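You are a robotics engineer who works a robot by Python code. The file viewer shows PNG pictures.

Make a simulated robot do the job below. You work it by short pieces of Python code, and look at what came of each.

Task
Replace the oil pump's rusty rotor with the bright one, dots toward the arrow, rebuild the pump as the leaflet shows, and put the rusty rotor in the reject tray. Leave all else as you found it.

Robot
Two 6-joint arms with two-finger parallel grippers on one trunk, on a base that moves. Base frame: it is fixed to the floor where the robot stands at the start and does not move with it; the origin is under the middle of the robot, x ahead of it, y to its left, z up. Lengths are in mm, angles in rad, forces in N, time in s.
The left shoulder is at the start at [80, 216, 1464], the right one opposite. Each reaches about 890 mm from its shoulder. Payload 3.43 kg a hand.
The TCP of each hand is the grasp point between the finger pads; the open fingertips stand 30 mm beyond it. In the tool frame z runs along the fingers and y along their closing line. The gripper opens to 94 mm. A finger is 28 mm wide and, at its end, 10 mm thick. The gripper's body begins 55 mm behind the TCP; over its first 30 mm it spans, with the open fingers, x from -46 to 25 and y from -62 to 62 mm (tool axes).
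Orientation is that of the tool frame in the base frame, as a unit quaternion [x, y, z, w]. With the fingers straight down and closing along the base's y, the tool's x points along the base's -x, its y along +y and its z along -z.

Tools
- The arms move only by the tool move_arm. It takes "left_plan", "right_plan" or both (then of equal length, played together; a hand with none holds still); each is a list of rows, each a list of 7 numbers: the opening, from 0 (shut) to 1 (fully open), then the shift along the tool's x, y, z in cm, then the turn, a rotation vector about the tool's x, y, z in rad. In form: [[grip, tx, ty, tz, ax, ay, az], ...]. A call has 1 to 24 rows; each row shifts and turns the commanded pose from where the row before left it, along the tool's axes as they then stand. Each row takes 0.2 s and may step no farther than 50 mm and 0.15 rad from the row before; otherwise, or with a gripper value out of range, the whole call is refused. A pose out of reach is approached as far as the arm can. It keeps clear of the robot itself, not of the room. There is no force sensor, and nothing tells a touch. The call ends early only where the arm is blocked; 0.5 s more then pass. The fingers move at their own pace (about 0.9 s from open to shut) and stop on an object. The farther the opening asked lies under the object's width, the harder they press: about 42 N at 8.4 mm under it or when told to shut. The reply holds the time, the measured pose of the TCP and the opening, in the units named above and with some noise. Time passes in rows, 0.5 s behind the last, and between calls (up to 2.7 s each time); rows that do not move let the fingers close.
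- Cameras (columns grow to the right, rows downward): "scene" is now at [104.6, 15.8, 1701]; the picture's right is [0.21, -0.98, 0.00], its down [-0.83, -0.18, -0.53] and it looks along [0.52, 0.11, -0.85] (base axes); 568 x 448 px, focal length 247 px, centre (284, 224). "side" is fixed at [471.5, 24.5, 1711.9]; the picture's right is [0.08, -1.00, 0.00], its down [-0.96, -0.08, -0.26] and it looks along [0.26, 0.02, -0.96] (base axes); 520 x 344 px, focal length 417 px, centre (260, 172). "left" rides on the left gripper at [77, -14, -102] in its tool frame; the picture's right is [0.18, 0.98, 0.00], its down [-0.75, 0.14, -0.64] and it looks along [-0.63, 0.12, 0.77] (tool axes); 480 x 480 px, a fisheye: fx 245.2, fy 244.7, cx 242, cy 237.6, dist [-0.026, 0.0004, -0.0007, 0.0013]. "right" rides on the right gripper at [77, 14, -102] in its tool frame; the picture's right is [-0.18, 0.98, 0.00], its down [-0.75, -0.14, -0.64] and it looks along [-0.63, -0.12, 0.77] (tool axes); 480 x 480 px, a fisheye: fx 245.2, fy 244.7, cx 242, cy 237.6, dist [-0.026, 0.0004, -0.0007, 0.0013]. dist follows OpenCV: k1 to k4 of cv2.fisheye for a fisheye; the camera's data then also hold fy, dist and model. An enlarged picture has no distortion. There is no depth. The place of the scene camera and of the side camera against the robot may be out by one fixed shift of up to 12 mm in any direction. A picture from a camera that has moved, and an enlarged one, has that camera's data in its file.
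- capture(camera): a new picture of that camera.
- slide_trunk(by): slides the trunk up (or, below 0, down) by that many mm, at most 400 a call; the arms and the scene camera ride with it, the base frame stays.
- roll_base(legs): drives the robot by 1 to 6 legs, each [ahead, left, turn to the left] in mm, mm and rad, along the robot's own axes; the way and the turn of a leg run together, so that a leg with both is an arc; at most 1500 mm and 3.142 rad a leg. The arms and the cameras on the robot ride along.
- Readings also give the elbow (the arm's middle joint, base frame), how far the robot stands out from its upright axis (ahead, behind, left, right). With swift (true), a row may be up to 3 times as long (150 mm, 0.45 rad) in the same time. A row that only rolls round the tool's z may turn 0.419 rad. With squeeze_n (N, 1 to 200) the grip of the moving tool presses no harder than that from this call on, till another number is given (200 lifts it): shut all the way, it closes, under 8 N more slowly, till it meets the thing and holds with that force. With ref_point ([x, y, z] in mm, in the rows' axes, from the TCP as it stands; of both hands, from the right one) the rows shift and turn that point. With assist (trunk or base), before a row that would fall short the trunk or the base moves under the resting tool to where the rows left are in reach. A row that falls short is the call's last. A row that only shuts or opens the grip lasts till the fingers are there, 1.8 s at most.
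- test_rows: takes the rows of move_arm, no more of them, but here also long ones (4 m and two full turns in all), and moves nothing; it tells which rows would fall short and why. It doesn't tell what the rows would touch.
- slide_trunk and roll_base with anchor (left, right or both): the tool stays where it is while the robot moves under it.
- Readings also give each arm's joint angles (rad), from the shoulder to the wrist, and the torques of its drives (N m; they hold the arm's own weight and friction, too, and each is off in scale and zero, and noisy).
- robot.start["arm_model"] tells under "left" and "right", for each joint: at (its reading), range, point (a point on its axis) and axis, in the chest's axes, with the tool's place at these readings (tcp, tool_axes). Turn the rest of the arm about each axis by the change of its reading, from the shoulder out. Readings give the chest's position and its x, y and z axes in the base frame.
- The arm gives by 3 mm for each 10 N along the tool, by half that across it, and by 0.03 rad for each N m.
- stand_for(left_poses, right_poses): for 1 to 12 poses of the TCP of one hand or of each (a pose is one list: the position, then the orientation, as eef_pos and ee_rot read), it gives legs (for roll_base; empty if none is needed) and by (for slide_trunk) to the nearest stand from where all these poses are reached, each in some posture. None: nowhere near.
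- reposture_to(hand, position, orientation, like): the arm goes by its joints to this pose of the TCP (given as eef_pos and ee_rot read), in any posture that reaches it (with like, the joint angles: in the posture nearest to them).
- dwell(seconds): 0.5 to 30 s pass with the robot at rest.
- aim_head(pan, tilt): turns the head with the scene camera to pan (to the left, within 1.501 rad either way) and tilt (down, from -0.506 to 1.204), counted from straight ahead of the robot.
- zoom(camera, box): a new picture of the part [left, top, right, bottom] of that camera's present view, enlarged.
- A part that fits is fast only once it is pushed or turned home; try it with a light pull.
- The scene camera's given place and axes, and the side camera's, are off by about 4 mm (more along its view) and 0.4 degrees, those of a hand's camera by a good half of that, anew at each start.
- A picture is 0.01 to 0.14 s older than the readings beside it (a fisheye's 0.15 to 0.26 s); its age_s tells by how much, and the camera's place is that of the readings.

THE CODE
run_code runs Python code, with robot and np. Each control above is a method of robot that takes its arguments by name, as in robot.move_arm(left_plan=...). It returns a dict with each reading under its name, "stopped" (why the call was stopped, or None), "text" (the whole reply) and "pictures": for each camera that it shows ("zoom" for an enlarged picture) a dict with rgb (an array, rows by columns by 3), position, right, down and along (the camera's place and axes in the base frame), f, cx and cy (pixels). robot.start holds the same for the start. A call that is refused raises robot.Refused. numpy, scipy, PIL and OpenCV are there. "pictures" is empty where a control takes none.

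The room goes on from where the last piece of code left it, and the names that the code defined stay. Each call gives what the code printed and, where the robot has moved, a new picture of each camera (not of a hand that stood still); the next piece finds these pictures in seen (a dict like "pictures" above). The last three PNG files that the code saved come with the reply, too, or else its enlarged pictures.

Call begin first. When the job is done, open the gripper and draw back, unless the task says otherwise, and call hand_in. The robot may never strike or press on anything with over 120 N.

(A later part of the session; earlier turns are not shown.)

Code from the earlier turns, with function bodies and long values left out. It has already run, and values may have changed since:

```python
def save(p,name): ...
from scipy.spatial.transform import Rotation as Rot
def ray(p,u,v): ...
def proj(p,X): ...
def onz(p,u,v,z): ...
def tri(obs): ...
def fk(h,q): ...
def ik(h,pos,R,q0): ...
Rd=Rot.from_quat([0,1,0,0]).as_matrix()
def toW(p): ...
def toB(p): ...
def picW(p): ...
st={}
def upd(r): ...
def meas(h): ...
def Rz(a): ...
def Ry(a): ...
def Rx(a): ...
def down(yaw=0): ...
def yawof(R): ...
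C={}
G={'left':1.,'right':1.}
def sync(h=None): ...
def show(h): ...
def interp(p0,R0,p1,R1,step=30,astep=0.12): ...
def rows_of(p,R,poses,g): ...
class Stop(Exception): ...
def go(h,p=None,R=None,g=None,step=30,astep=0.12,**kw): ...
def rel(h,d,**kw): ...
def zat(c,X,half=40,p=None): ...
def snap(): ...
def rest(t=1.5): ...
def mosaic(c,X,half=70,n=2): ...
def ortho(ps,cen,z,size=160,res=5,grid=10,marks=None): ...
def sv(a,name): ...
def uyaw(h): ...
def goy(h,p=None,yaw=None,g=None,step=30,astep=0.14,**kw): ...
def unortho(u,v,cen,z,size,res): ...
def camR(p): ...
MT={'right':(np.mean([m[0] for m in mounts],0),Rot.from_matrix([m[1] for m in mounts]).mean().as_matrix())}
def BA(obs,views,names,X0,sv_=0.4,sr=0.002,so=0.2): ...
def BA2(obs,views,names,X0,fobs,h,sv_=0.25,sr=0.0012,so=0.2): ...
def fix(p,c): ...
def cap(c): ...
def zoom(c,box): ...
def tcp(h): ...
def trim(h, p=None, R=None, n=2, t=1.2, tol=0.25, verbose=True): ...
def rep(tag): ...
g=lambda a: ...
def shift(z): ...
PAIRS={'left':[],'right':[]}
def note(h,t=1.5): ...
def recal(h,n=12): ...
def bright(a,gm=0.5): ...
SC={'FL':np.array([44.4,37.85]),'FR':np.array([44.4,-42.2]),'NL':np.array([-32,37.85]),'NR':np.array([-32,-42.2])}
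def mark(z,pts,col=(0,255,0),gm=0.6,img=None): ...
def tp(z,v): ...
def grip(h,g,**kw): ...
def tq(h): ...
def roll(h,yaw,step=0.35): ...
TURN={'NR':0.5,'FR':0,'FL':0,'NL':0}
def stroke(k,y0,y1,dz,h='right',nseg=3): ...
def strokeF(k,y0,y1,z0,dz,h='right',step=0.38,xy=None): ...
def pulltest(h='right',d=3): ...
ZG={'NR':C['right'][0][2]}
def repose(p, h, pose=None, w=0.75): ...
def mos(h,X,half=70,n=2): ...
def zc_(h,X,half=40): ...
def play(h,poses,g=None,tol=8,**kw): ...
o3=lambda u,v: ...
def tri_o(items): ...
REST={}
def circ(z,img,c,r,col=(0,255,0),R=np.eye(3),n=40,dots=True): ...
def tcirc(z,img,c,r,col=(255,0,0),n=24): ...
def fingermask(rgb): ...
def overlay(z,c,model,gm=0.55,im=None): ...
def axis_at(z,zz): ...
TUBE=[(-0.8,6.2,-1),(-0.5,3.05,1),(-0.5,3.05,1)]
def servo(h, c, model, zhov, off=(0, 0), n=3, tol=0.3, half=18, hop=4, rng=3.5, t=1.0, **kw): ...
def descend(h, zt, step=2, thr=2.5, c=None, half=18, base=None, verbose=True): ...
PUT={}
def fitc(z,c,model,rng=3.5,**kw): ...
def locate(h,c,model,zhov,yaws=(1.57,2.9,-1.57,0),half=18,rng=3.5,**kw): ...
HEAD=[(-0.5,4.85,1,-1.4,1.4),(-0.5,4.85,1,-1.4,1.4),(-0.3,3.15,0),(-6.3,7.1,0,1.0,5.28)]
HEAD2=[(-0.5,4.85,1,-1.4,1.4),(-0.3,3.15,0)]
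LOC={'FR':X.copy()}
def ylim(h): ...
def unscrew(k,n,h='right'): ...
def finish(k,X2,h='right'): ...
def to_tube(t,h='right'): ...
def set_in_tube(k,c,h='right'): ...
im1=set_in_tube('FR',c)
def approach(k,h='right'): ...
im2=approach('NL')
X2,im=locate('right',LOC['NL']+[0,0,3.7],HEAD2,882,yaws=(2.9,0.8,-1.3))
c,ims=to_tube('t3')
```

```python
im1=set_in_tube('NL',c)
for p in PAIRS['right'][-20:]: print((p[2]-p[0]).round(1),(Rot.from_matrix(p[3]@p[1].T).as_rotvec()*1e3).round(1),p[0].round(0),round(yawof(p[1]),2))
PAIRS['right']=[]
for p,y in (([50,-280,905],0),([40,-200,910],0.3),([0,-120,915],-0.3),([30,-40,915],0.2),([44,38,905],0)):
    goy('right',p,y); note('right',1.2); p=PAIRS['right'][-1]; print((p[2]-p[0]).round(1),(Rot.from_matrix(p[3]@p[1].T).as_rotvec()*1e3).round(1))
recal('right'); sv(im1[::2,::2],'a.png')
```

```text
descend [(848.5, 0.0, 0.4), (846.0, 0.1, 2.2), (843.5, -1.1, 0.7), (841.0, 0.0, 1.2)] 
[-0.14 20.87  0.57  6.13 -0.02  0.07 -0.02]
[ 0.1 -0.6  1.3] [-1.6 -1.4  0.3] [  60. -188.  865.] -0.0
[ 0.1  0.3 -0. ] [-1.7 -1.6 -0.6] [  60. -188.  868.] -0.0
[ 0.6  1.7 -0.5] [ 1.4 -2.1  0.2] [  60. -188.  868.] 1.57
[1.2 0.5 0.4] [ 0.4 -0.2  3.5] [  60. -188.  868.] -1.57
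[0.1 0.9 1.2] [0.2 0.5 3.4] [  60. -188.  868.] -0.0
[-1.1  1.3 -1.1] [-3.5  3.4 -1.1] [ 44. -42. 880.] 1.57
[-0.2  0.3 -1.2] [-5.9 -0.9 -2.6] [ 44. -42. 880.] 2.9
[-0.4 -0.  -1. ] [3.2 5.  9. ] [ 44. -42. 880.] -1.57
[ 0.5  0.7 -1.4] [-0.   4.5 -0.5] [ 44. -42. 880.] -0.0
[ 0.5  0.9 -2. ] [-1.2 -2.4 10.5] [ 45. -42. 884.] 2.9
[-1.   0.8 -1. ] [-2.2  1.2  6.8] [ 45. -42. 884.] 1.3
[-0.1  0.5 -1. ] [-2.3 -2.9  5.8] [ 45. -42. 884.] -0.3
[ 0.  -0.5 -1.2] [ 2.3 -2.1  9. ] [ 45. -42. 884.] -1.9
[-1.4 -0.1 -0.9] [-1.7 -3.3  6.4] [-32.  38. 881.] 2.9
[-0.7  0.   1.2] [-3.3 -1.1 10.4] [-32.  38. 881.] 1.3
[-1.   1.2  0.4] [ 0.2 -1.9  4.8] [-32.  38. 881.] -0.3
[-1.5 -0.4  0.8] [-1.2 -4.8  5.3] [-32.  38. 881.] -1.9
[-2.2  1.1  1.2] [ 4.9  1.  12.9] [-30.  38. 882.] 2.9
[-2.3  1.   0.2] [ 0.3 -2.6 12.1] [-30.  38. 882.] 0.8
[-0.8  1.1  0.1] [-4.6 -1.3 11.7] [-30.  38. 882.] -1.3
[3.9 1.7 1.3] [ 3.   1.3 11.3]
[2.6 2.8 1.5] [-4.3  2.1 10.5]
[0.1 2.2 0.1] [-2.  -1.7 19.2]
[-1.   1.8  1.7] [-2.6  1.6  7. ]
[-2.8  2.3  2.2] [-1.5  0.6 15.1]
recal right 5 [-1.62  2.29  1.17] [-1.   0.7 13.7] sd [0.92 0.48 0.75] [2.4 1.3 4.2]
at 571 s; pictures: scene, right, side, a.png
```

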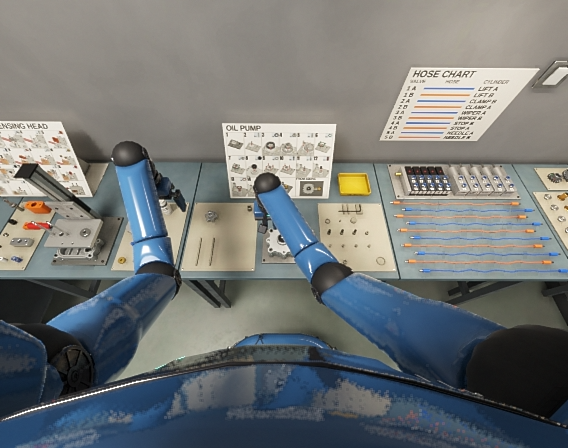

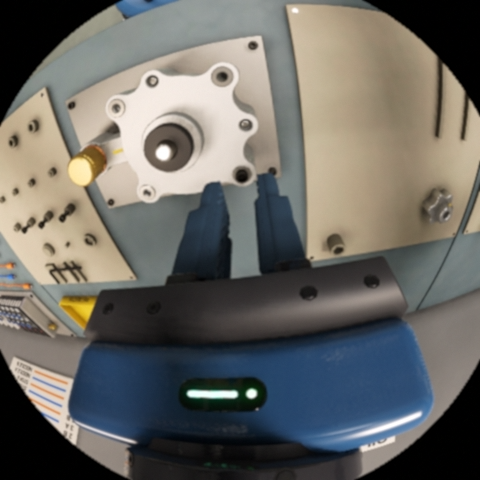

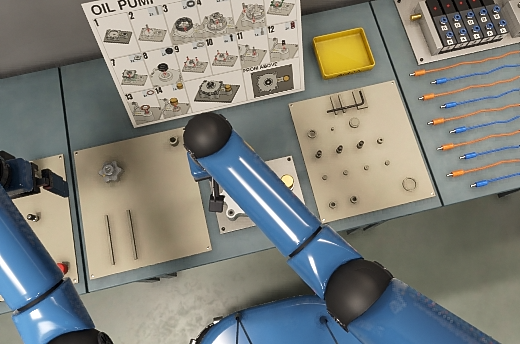

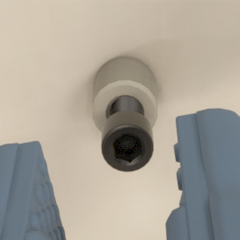

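```python
def rows_of2(p,R,poses,g):
    rows=[]
    for i,(p1,R1) in enumerate(poses):
        t=np.round(R.T@(p1-p)/10,2); a=np.round(Rot.from_matrix(R.T@R1).as_rotvec(),3)
        if np.abs(a[:2]).max()<=0.0011 and abs(a[2])>0.149: a[:2]=0; t[:]=0
        rows.append([float(g)]+(t+0.).tolist()+(a+0.).tolist()); p=p+R@t*10; R=R@Rot.from_rotvec(a).as_matrix()
    return rows,(p,R)
def play(h,poses,g=None,tol=8,**kw):
    if g is not None: G[h]=g
    for i in range(0,len(poses),24):
        rows,end=rows_of2(*C[h],poses[i:i+24],G[h])
        r=upd(robot.move_arm(**{h+'_plan':rows},**kw))
        C[h]=end
        p,R=meas(h); e=np.linalg.norm(p-C[h][0]); er=np.linalg.norm(Rot.from_matrix(R@C[h][1].T).as_rotvec())
        extra=[l for l in r['text'].split('\n') if l.split(':')[0] not in r and 'joints allow' not in l and l.strip()]
        if extra: print('NOTE',extra)
        if r['stopped'] or e>tol or er>0.05 or any('reach' in l or 'short' in l for l in extra):
            print('STOPPED',r['stopped'],e,er); show(h); C[h]=tcp(h) if h in MT else meas(h); PAIRS[h]=[]; raise Stop(r['stopped'])
    return r
def strokeF(k,y0,y1,z0,dz,h='right',step=0.38,xy=None,op=0.22):
    grip(h,op)
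    if abs(C[h][0][2]-z0)>0.15 or np.linalg.norm(C[h][0][:2]-xy)>0.15:
        go(h,[*xy,z0+3]); go(h,[*xy,z0])
    roll(h,y0,0.4); w=grip(h,0)
    n=int(np.ceil(abs(y1-y0)/step)); p,R=C[h]; poses=[]
    for i in range(1,n+1):
        R=R@Rz(-(y1-y0)/n); poses.append((p.copy(),R))
        if i==n//3: p=p+[0,0,dz]; poses.append((p.copy(),R))
    play(h,poses); TURN[k]+=y1-y0
    return w
im0=approach('FL'); unscrew('FL',4); grip('right',0.22)
X2,im=locate('right',LOC['FL']+[0,0,3.7],HEAD2,882,yaws=(2.9,0.8,-1.3))
assert abs(X2[2]-LOC['FL'][2]-3.7)<1.8
finish('FL',X2); c,ims=to_tube('t4'); sv(np.hstack([im]+ims)[::2,::2],'a.png')
for p in PAIRS['right'][-7:]: print((p[2]-p[0]).round(1),(Rot.from_matrix(p[3]@p[1].T).as_rotvec()*1e3).round(1))
```

```text
view 2.9 [ 43.57  38.82 844.5 ] 0.95
  view 1.3 [ 43.78  39.15 844.5 ] 0.83
  view -0.3 [ 43.24  39.42 844.5 ] 0.81
  view -1.9 [ 43.81  38.85 844.5 ] 0.92
  located [ 43.62  39.04 844.36] [0.22, 0.24, 0.41, 0.29]
FL 0.92 8.6 8.0 [23.87  5.49 -0.05] 1.1
FL 1.83 8.8 8.8 [23.94  6.33 -0.01] 0.9
FL 2.75 8.1 8.1 [26.91  6.49 -0.1 ] 0.4
FL 3.67 8.6 8.6 [24.36  5.43  0.  ] 0.5
  view 2.9 [ 44.32  39.29 848.06] 0.96
  view 0.8 [ 43.45  39.5  848.06] 0.8
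  view -1.3 [ 44.23  40.07 848.06] 0.99
  located [ 44.01  39.63 847.26] [0.18, 0.23, 0.27]
pull 4.58 8.4 [ 2.1 -0.3] 2.0
[-0.33 24.62  0.33  5.83 -0.01 -0.02 -0.02] [-0.867 -1.343 -1.673]
8.4
  servo [-3.76 -0.35] 0.86 [  60.23 -335.65  861.98]
  servo [0.07 0.32] 0.83 [  56.43 -336.05  861.98]
  servo [0.45 0.29] 0.75 [  56.53 -335.75  861.98]
  servo [-0.2  -0.65] 0.83 [  57.03 -335.45  861.98]
[ 1.3 -0.4 -0.6] [-1.3  0.6  2.7]
[-0.2 -0.9 -0.1] [-3.1  1.2 -0.8]
[ 0.3 -1.  -0.1] [ 2.  -2.6  2.9]
[ 0.9 -1.  -0.3] [-1.9 -5.   5.2]
[ 1.3 -1.3 -0.5] [-0.6 -5.   3.3]
[-0.1 -1.7 -0.1] [-4.8 -3.3  8.9]
[ 0.8 -1.   0.2] [-3.3  3.4  7.6]
at 662 s; pictures: scene, right, side, a.png
```

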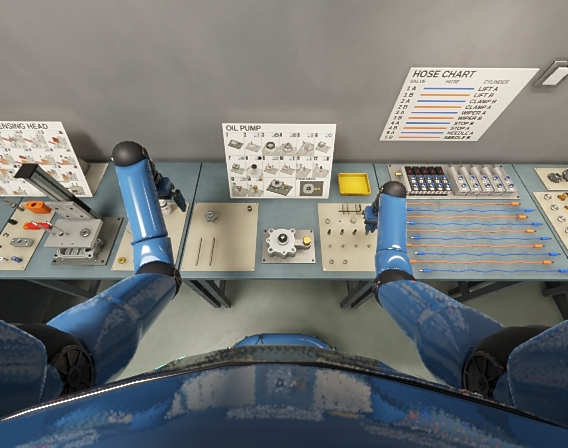

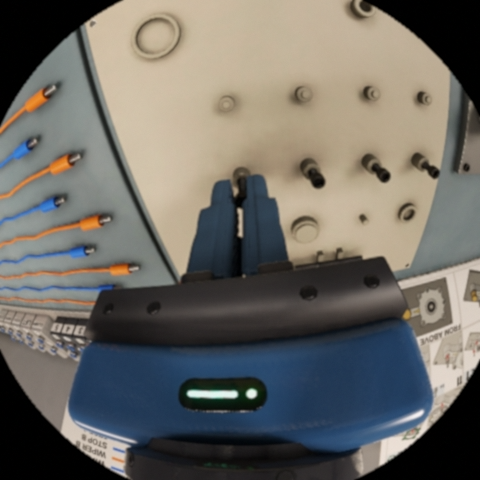

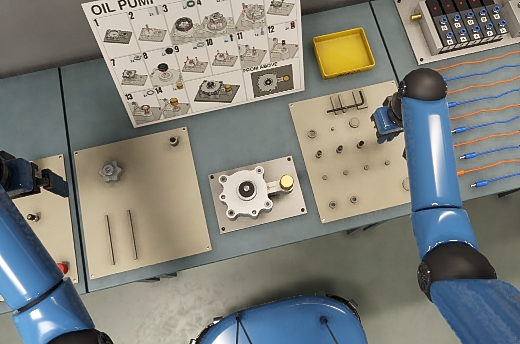

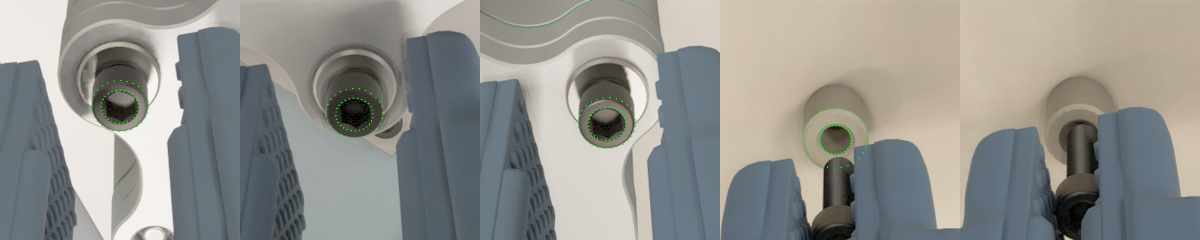

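```python
im1=set_in_tube('FL',c); print(st['robot x, y, heading'],st['chest position'],st['chest axes'][0])
def anchor(h,pts,t=1.2):
    PAIRS[h]=[]
    for p,y in pts: goy(h,p,y); note(h,t)
    recal(h)
anchor('right',(([30,-320,905],0),([10,-240,905],0.3),([0,-160,910],-0.3),([-10,-100,910],0.2),([-32,-42,905],0)))
WASH=[(-0.2,7.1,0),(0,3.3,0)]
X,im=locate('right',[*SC['NR'],837],WASH,878,yaws=(2.9,1.3,-1.9,-0.3),half=14); sv(np.vstack([im[:,:960],im[:,960:]]),'a.png')
```

```text
descend [(848.5, 0.0, -0.3), (846.0, -0.1, 0.4), (843.5, -0.2, -0.8), (841.0, -0.4, 1.0)] 
[-0.17 22.66  0.42  5.61  0.11  0.33 -0.02]
[190.5, -84.1, 0.309] [193.2, -79.9, 1424.7] [0.9522, 0.3054, -0.0001]
recal right 5 [ 1.13 -1.66  0.33] [-0.2 -2.   7.7] sd [0.66 0.72 0.89] [2.5 1.9 1.2]
  view 2.9 [-31.9  -41.77 837.  ] 0.69
  view 1.3 [-31.48 -41.44 837.  ] 0.6
  view -1.9 [-31.39 -42.37 837.  ] 0.74
  view -0.3 [-30.28 -42.28 837.  ] 0.69
  located [-31.27 -41.96 838.13] [0.1, 0.47, 0.2, 0.39]
at 701 s; pictures: scene, right, side, a.png
```

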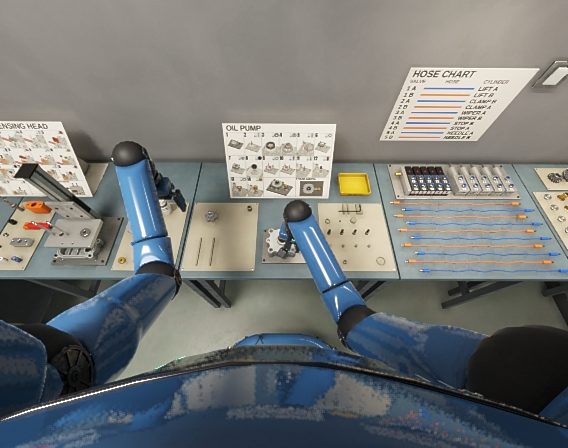

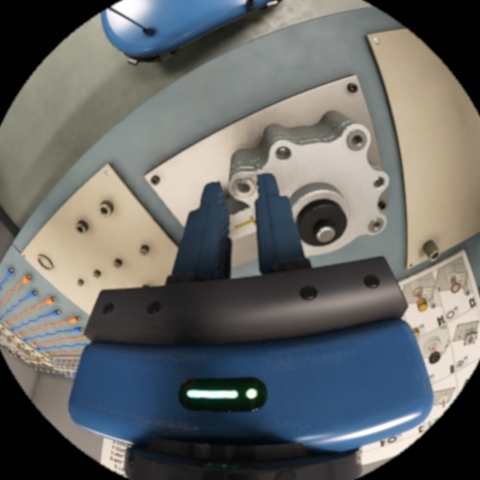

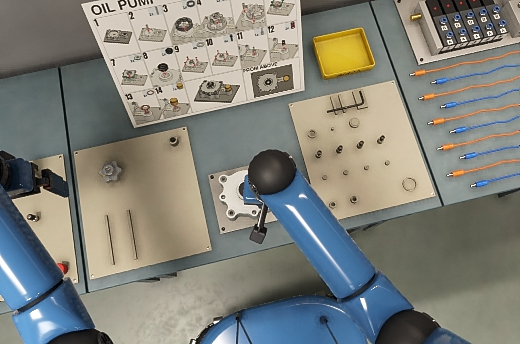

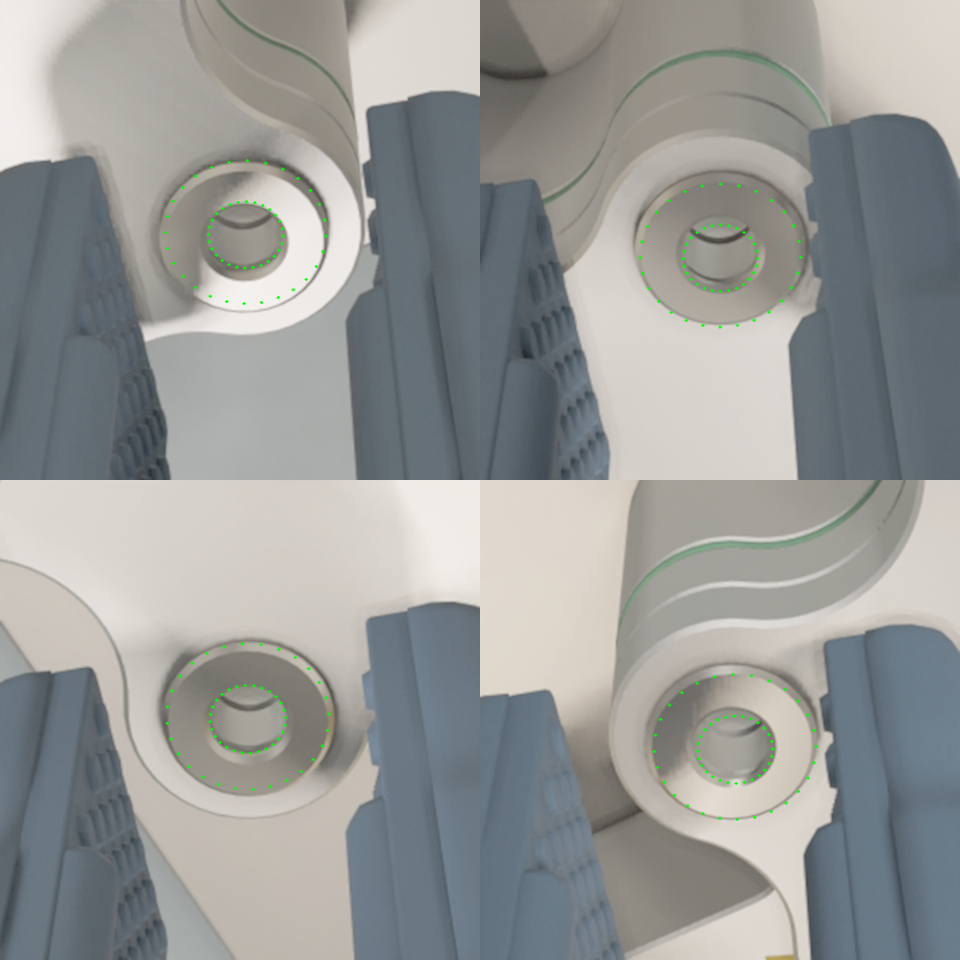

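```python
WASH=[(-0.4,7.45,0,-1.5,1.5),(-1.2,7.45,0,1.64,4.64),(-0.5,3.45,0,1.64,4.64)]
LASTZ=[]
def locate(h,c,model,zhov,yaws=(1.57,2.9,-1.57,0),half=18,rng=3.5,**kw):
    c=np.array(c,float); items=[]; ims=[]; LASTZ.clear()
    for y in yaws:
        goy(h,[*C[h][0][:2],zhov],y); note(h,1.2)
        z=repose(zat(h,c,half),h,w=1.0); c2,sc=fitc(z,c,model,rng,**kw); items.append((z['position'],c2)); ims.append(overlay(z,c2,model,0.6)); LASTZ.append(z)
        print('  view',round(y,2),c2.round(2),round(sc,2))
    X,e=tri_o(items); print('  located',X.round(2),e); return X,np.hstack(ims)
WY={'NR':np.pi/4,'FR':3*np.pi/4,'NL':-np.pi/4,'FL':np.pi/4*3}
grip('right',0.24)
X,im=locate('right',[-31.3,-42,837.5],WASH,876,yaws=(-1.9,2.9,np.pi/4),half=14); sv(im,'a.png')
z,c,e=servo('right',X,WASH,873,half=14)
hit,ims=descend('right',X[2]+26,1.2,thr=2.0,c=c,half=14)
sv(np.hstack(ims[-4:]),'b.png')
```

```text
view -1.9 [-31.59 -42.32 837.5 ] 0.89
  view 2.9 [-31.59 -41.87 837.5 ] 0.88
  view 0.79 [-31.02 -41.42 837.5 ] 0.76
  located [-31.33 -41.89 838.26] [0.08, 0.19, 0.21]
  servo [-0.08  1.74] 0.75 [-30.85 -43.66 872.98]
  servo [-0.14  0.36] 0.75 [-30.92 -41.89 872.98]
  servo [-0.44 -0.51] 0.75 [-31.07 -41.47 872.98]
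  servo [0.36 0.51] 0.76 [-31.49 -42.03 872.98]
  descend [(871.8, 0.0, -0.7), (870.6, 0.4, -1.3), (869.4, 0.4, -0.5), (868.2, 0.7, -0.5), (867.0, 0.4, 0.7), (865.8, -1.3, 1.7), (864.6, -3.0, 2.9)] HIT
at 731 s; pictures: scene, right, side, a.png, b.png
```

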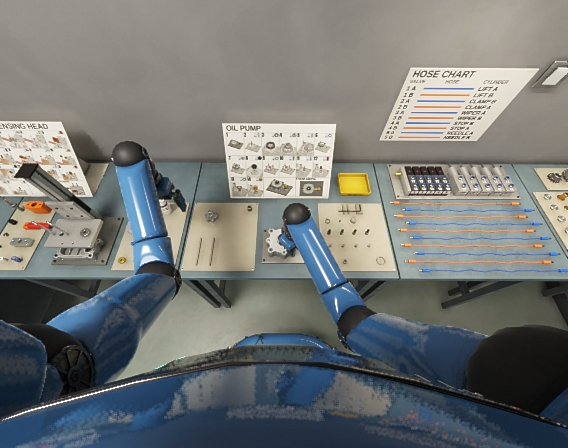

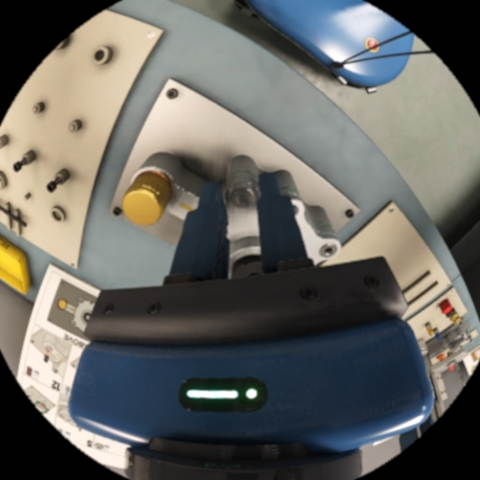

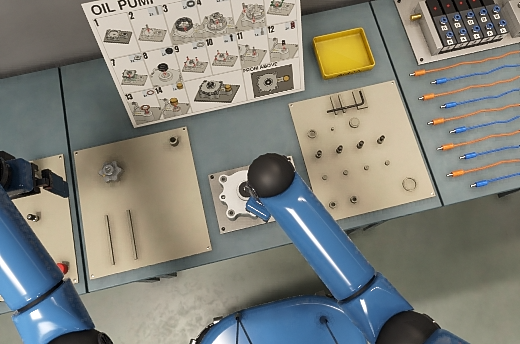

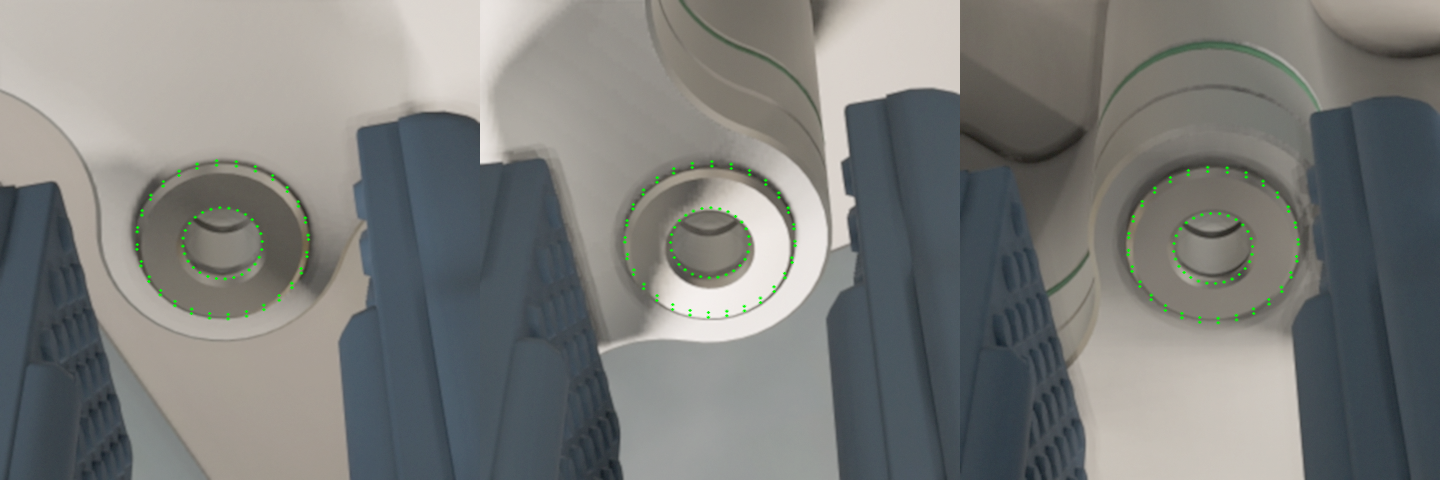

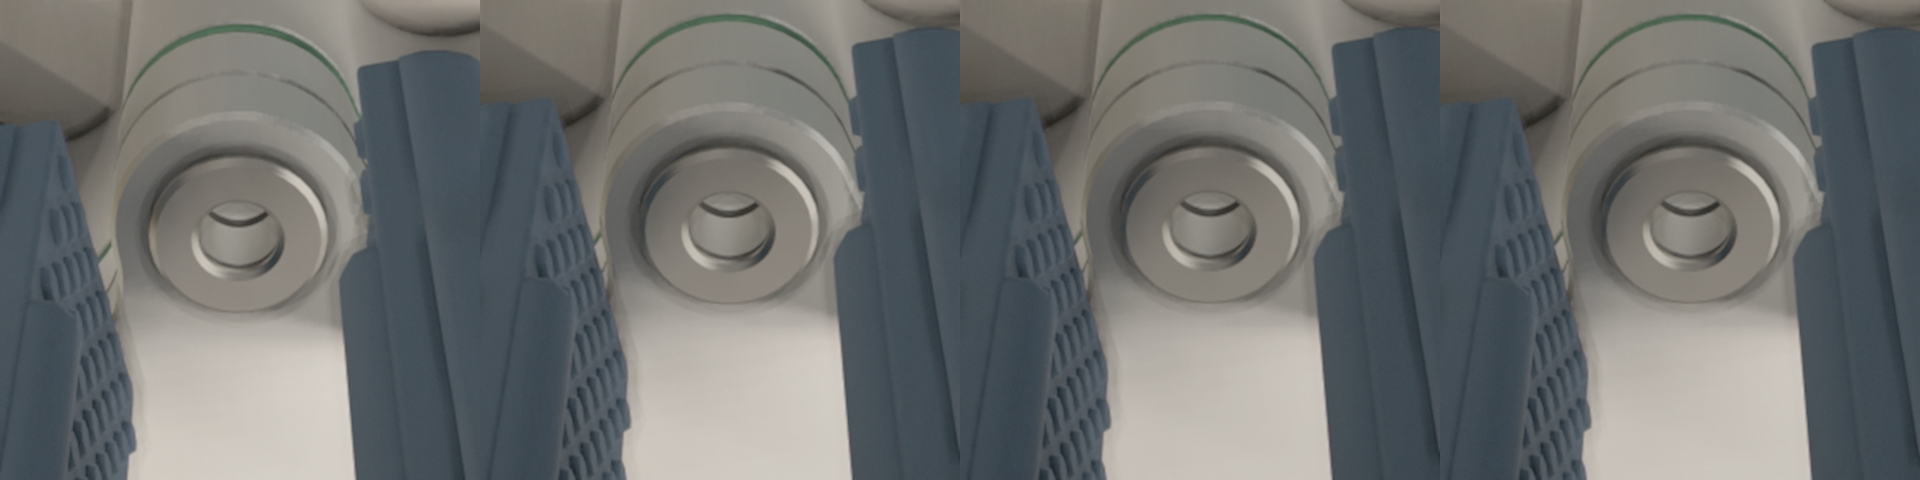

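```python
go('right',[*C['right'][0][:2],866.3]); w=grip('right',0,squeeze_n=14); rest(0.7); print(w,st['right_grip_width'])
ims=[zat('right',c,14)['rgb']]
for d in (3,5):
    rel('right',[0,0,d],step=1.5); ims.append(zat('right',c,14)['rgb']); print(st['right_grip_width'])
sv(bright(np.hstack(ims),0.7),'a.png')
```

```text
13.6 13.6
13.6
13.6
at 736 s; pictures: scene, right, side, a.png
```

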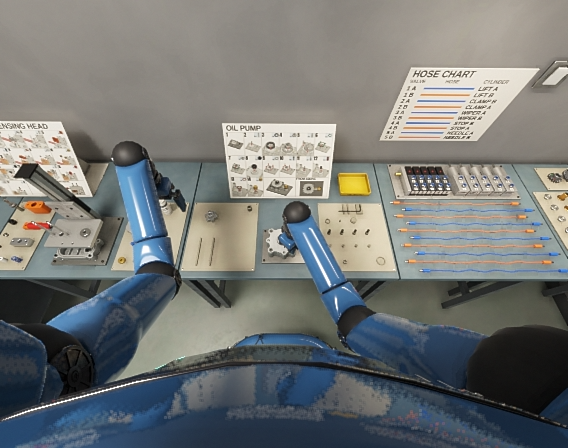

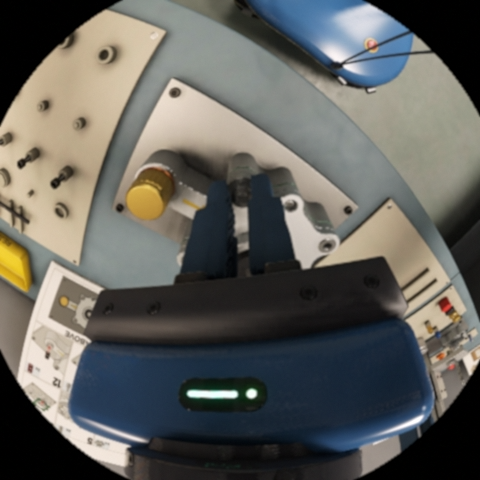

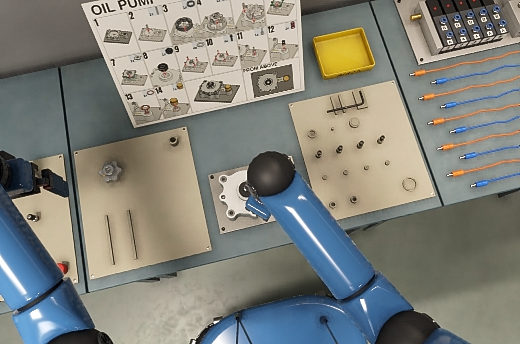

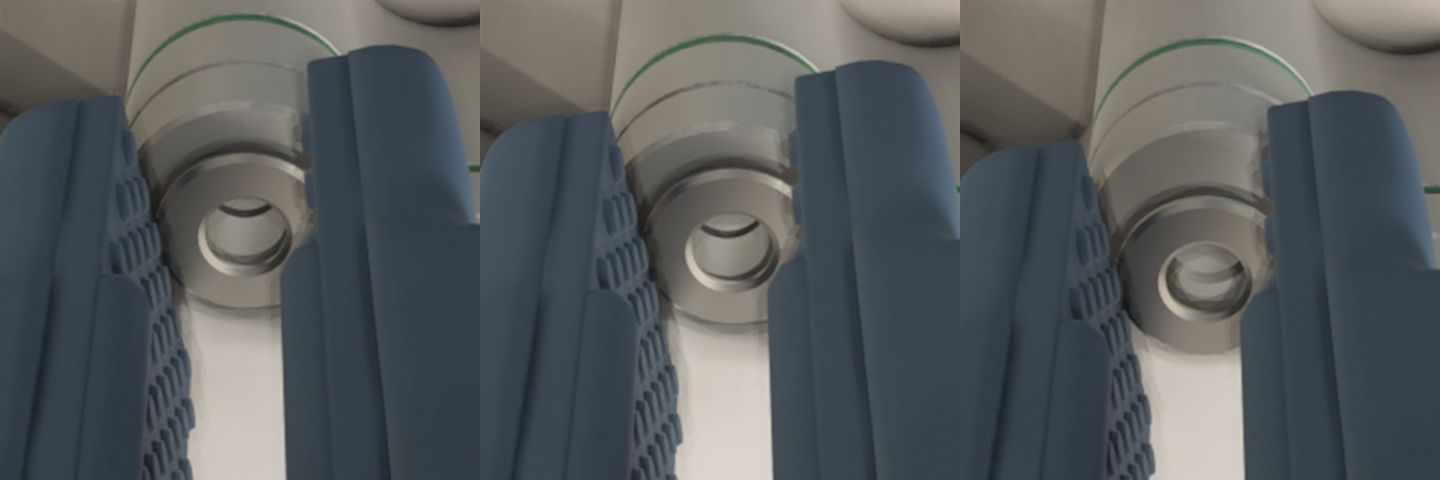

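```python
def held(h,model,dz,half=14,rng=2.5,guess=(0,0)):
    p=cap(h); z=zat(h,tp(p,[0,0,dz]),half,p); 
    # work in the tool's own frame (z flipped so that up is up)
    t,R=z['tool']; T=Rd@R.T; q=dict(z); q['position']=T@(z['position']-t)
    for k in('right','down','along'): q[k]=T@z[k]
    c,sc=fitc(q,Rd@np.array([*guess,dz]),model,rng); return (Rd.T@c)[:2],sc,overlay(q,c,model,0.6)
rel('right',[0,0,30],step=8); goy('right',[6,-187.4,900],0,step=20); goy('right',[6,-187.4,856],0,step=15)
off,sc,imh=held('right',WASH,28.5); print(off,sc)
PIN=[(-0.3,2.5,0),(-3.3,4.9,0)]
X,im=locate('right',[6,-187.4,797],PIN,856,yaws=(2.0,-2.0,0),half=14); sv(np.hstack([imh,im]),'a.png')
```

```text
[0.01 0.23] 0.7152579426765442
  view 2.0 [   5.68 -187.21  797.  ] 0.62
  view -2.0 [   6.01 -186.97  797.  ] 0.54
  view 0 [   4.45 -186.82  797.  ] 0.63
  located [   5.44 -187.02  795.87] [0.32, 0.46, 0.44]
at 757 s; pictures: scene, right, side, a.png
```

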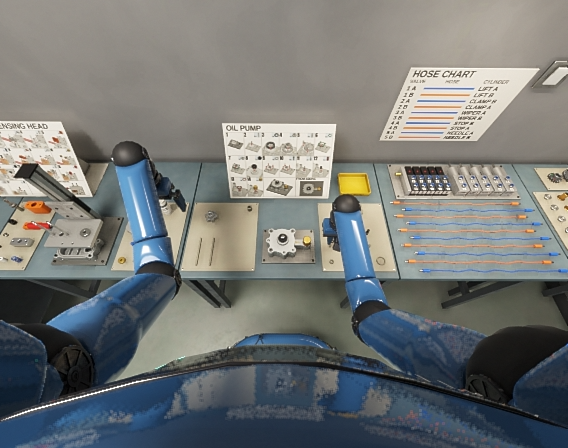

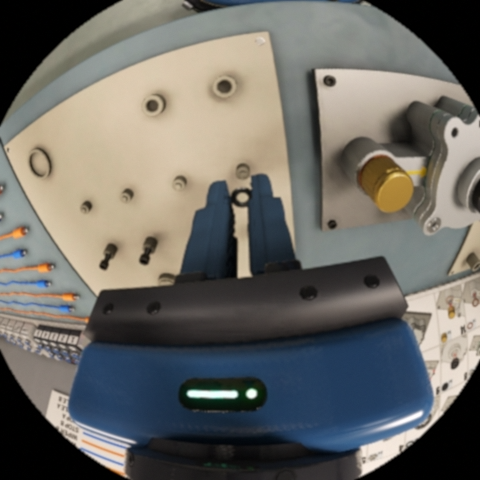

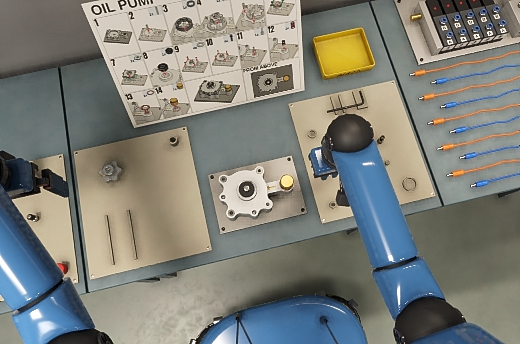

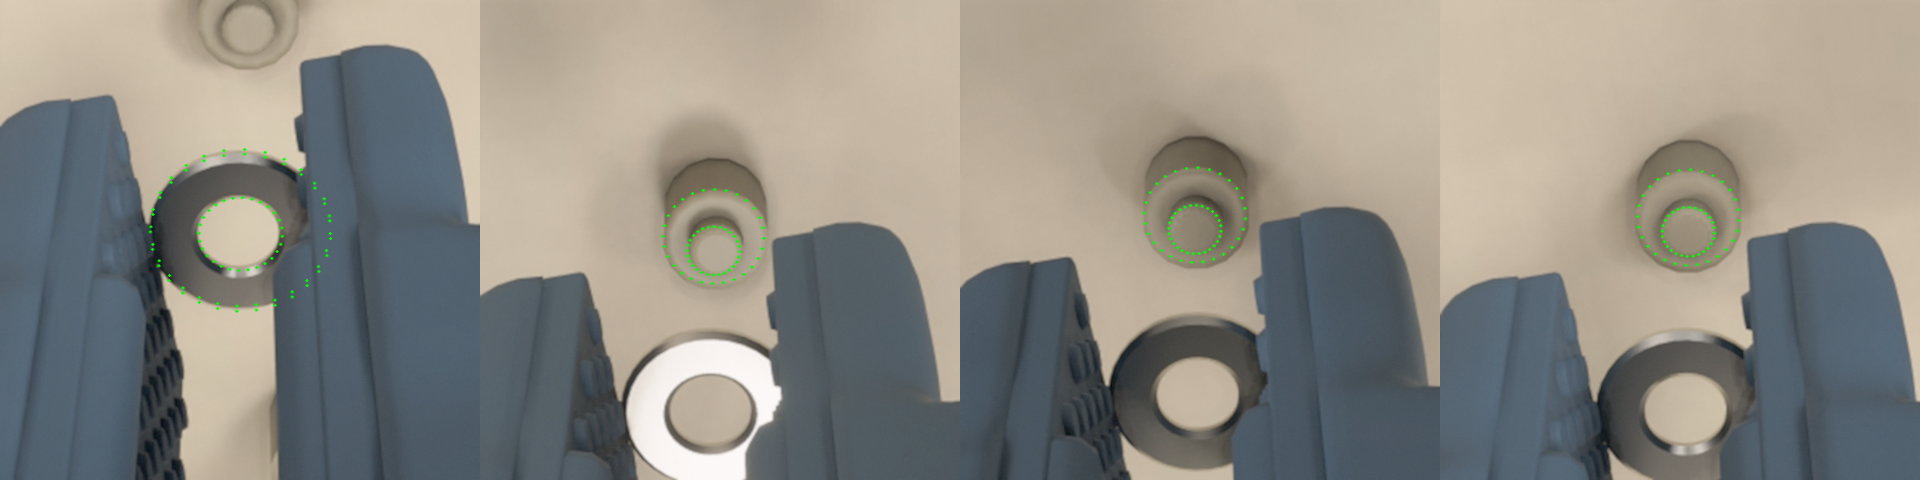

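```python
PIN=[(-0.3,2.55,0),(-3.0,5.05,0)]
z,c,e=servo('right',X,PIN,852,off=off,half=14)
ims=[]
for zz in (832,827.5):
    go('right',[*C['right'][0][:2],zz],step=5); rest(0.7); ims.append(bright(zat('right',c,10)['rgb'],0.7))
sv(np.hstack(ims),'a.png')
```

```text
servo [-0.75  0.17] 0.61 [   6.04 -187.38  852.04]
  servo [0.4  0.08] 0.6 [   5.24 -187.18  852.04]
  servo [ 0.13 -0.04] 0.59 [   5.64 -187.08  852.04]
at 765 s; pictures: scene, right, side, a.png
```

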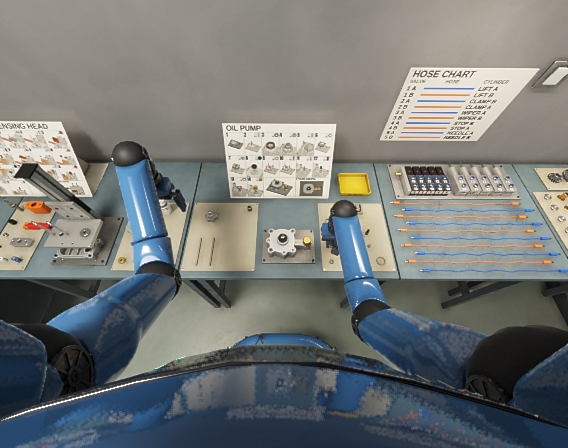

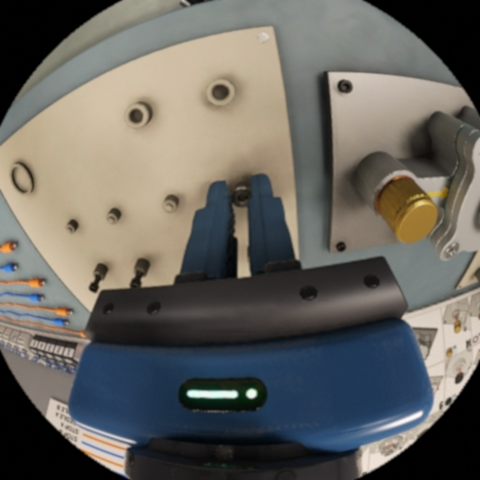

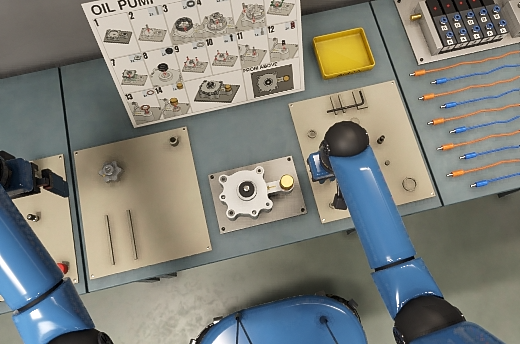

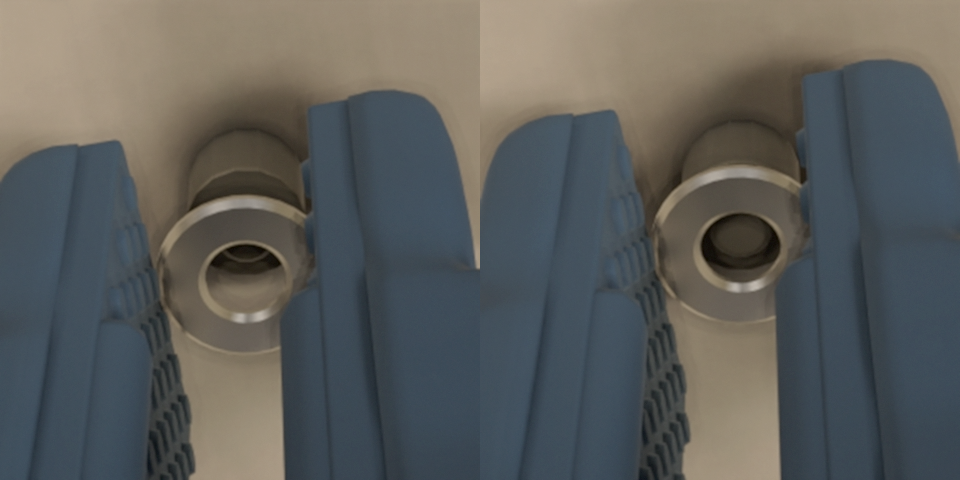

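```python
WPUT={}
def drop_washer(k,c,h='right'):
    go(h,[*C[h][0][:2],c[2]+27.5],step=1.5); rest(0.3); ims=[zat(h,c,10)['rgb']]; WPUT[k]=C[h][0].copy()
    grip(h,0.24); rest(0.3); rel(h,[0,0,12],step=4); ims.append(zat(h,c,10)['rgb']); goy(h,[*C[h][0][:2],900],step=25)
    return bright(np.hstack(ims),0.7)
def pick_washer(k,h='right'):
    y=WY[k]; goy(h,[*SC[k],900],y+2.0 if y<1 else y-4.0,g=0.24)
    X,im=locate(h,[*SC[k],838],WASH,876,yaws=((y+2.0,y-1.6,y) if y<1 else (y-4.0,y-2.0,y)),half=14)
    assert abs(X[2]-838)<2.5
    z,c,e=servo(h,X,WASH,873,half=14,tol=0.45)
    hit,_=descend(h,X[2]+27.8,1.3,thr=2.0)
    if hit: go(h,[*C[h][0][:2],C[h][0][2]+1.2])
    w=grip(h,0,squeeze_n=14); rest(0.5); rel(h,[0,0,3],step=1.5); rel(h,[0,0,5],step=2)
    off,sc,imh=held(h,WASH,28.5); print('held',w,st[h+'_grip_width'],off,sc)
    return X,off,np.hstack([overlay(z,c,WASH,0.6),imh])
im1=drop_washer('NR',c); WX={'NR':np.array([-31.3,-41.9,838.3])}
WX['FR'],off,im2=pick_washer('FR'); sv(np.hstack([im1,im2]),'a.png')
```

```text
Traceback (most recent call last):
  File "code46", line 17, in <module>
    im1=drop_washer('NR',c); WX={'NR':np.array([-31.3,-41.9,838.3])}
  File "code46", line 4, in drop_washer
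    go(h,[*C[h][0][:2],c[2]+27.5],step=1.5); rest(0.3); ims=[zat(h,c,10)['rgb']]; WPUT[k]=C[h][0].copy()
                                             ~~~~^^^^^
  File "code12", line 2, in rest
    def rest(t=1.5): return upd(robot.dwell(seconds=t))
                                ~~~~~~~~~~~^^^^^^^^^^^
Refused: 0.3 is not a number from 0.5 to 30
at 766 s; pictures: scene, right, side
```

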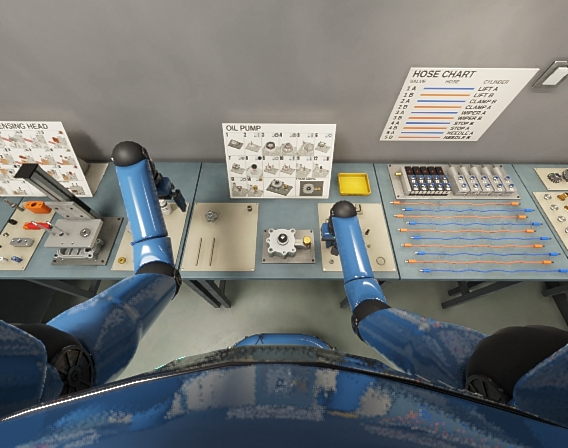

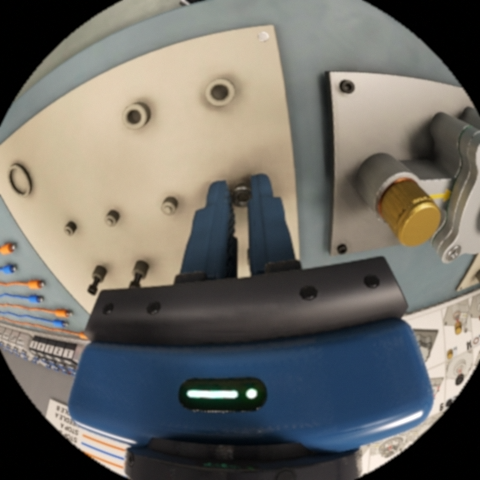

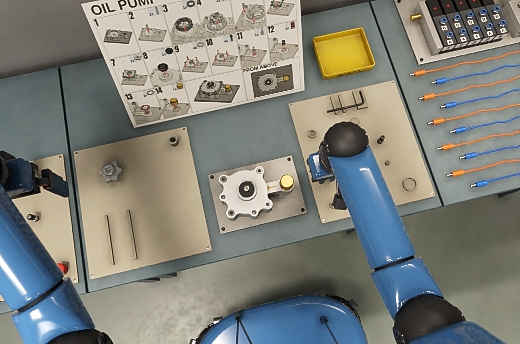

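```python
def rest(t=1.5): return upd(robot.dwell(seconds=max(t,0.5)))
WY={'NR':np.pi/4,'FR':-np.pi/4,'NL':-np.pi/4,'FL':np.pi/4}
im1=drop_washer('NR',c); WX={'NR':np.array([-31.3,-41.9,838.3])}
WX['FR'],off,im2=pick_washer('FR'); sv(np.hstack([im1,im2]),'a.png')
```

```text
view 1.21 [ 45.25 -41.89 838.  ] 0.77
  view -2.39 [ 43.63 -42.01 838.  ] 0.86
  view -0.79 [ 44.32 -42.4  838.  ] 0.94
  located [ 44.38 -42.03 838.88] [0.68, 0.43, 0.32]
  servo [-0.71  0.12] 0.93 [ 44.41 -42.21 872.97]
  servo [-0.13  0.33] 0.93 [ 43.7  -42.06 872.97]
  descend [(871.7, 0.0, -1.0), (870.4, -0.0, -0.6), (869.1, -1.0, 1.0), (867.8, -0.4, -1.1), (866.7, -2.1, 0.9)] HIT
held 14.2 14.2 [ 0.58 -0.07] 0.6982898116111755
at 795 s; pictures: scene, right, side, a.png
```

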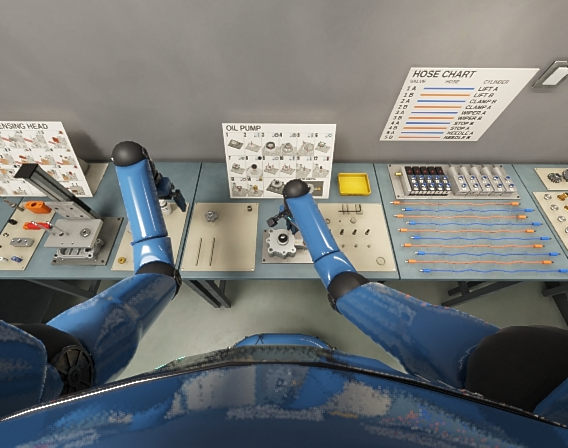

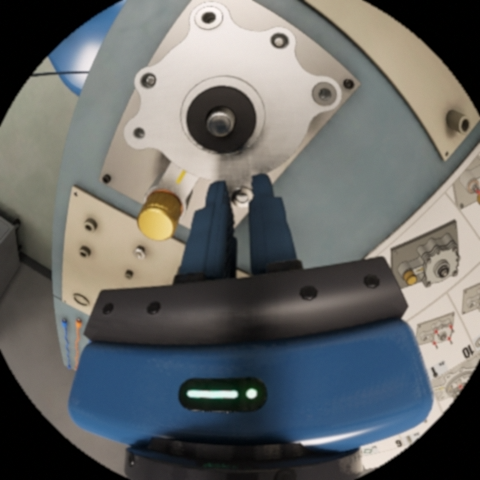

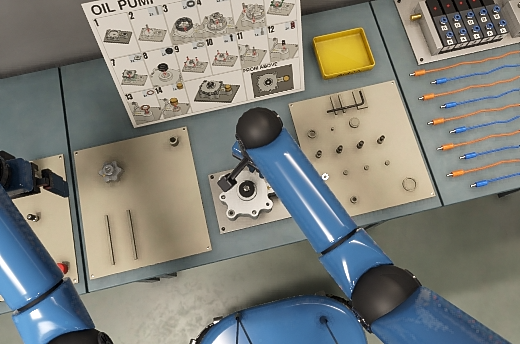

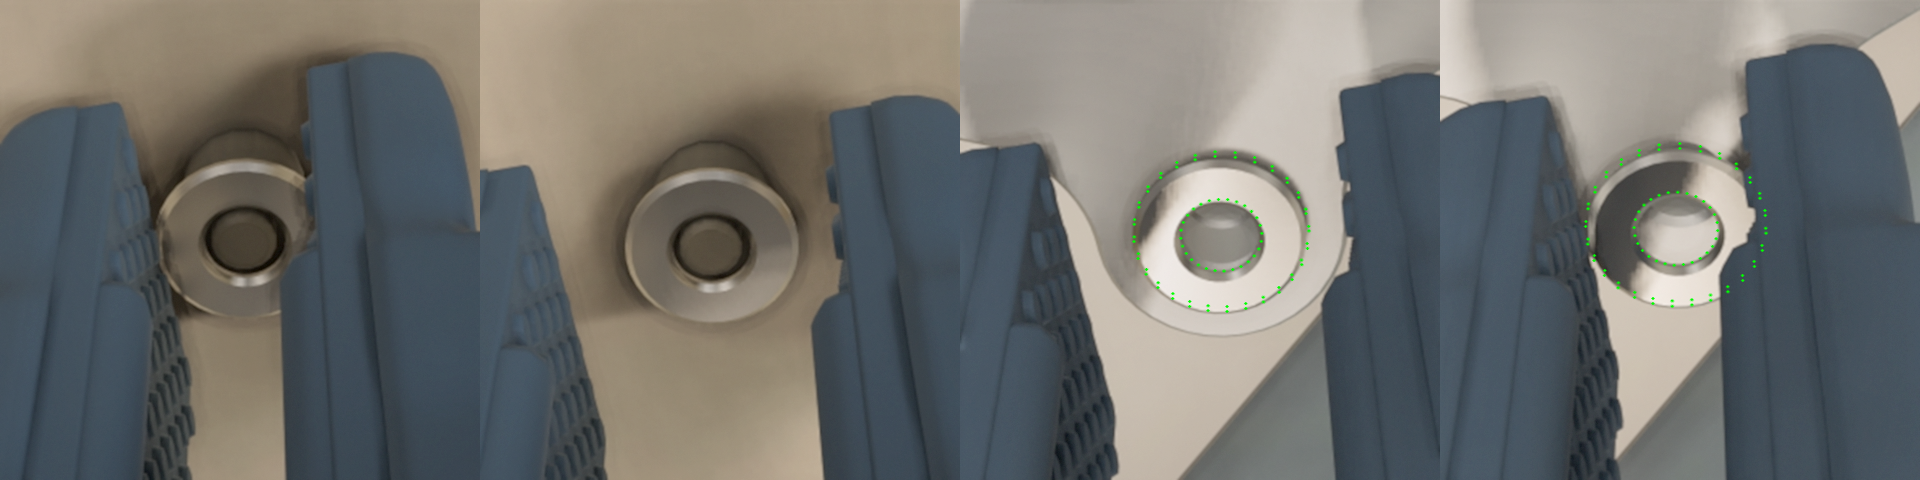

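```python
def to_pin(pk,h='right'):
    goy(h,[*C[h][0][:2],905],step=10); goy(h,[*REST[pk][:2],900],0,step=20); goy(h,[*REST[pk][:2],856],0,step=15)
    off,sc,imh=held(h,WASH,28.5); print('held',off,sc)
    X,im=locate(h,[*REST[pk][:2],796],PIN,856,yaws=(2.0,-2.0,0),half=14,rng=4.5); assert abs(X[2]-796)<2.5
    z,c,e=servo(h,X,PIN,852,off=off,half=14)
    go(h,[*C[h][0][:2],c[2]+36],step=5); go(h,[*C[h][0][:2],c[2]+31.6],step=3); rest(0.7)
    return c,np.hstack([imh,overlay(z,c,PIN),bright(zat(h,c,10)['rgb'],0.7)])
c,im=to_pin('p2'); sv(im,'a.png')
```

```text
held [0.19 0.08] 0.7630091905593872
  view 2.0 [   5.79 -237.25  796.  ] 0.64
  view -2.0 [   4.77 -237.04  796.  ] 0.6
  view 0 [   5.16 -237.37  796.  ] 0.64
  located [   5.25 -237.2   795.94] [0.53, 0.51, 0.18]
  servo [-0.39 -0.57] 0.6 [   6.36 -237.    851.96]
  servo [-0.17  0.43] 0.61 [   5.96 -237.6   851.96]
  servo [-0.72  0.41] 0.6 [   5.76 -237.2   851.96]
  servo [ 0.36 -0.41] 0.6 [   5.06 -236.81  851.96]
at 826 s; pictures: scene, right, side, a.png
```

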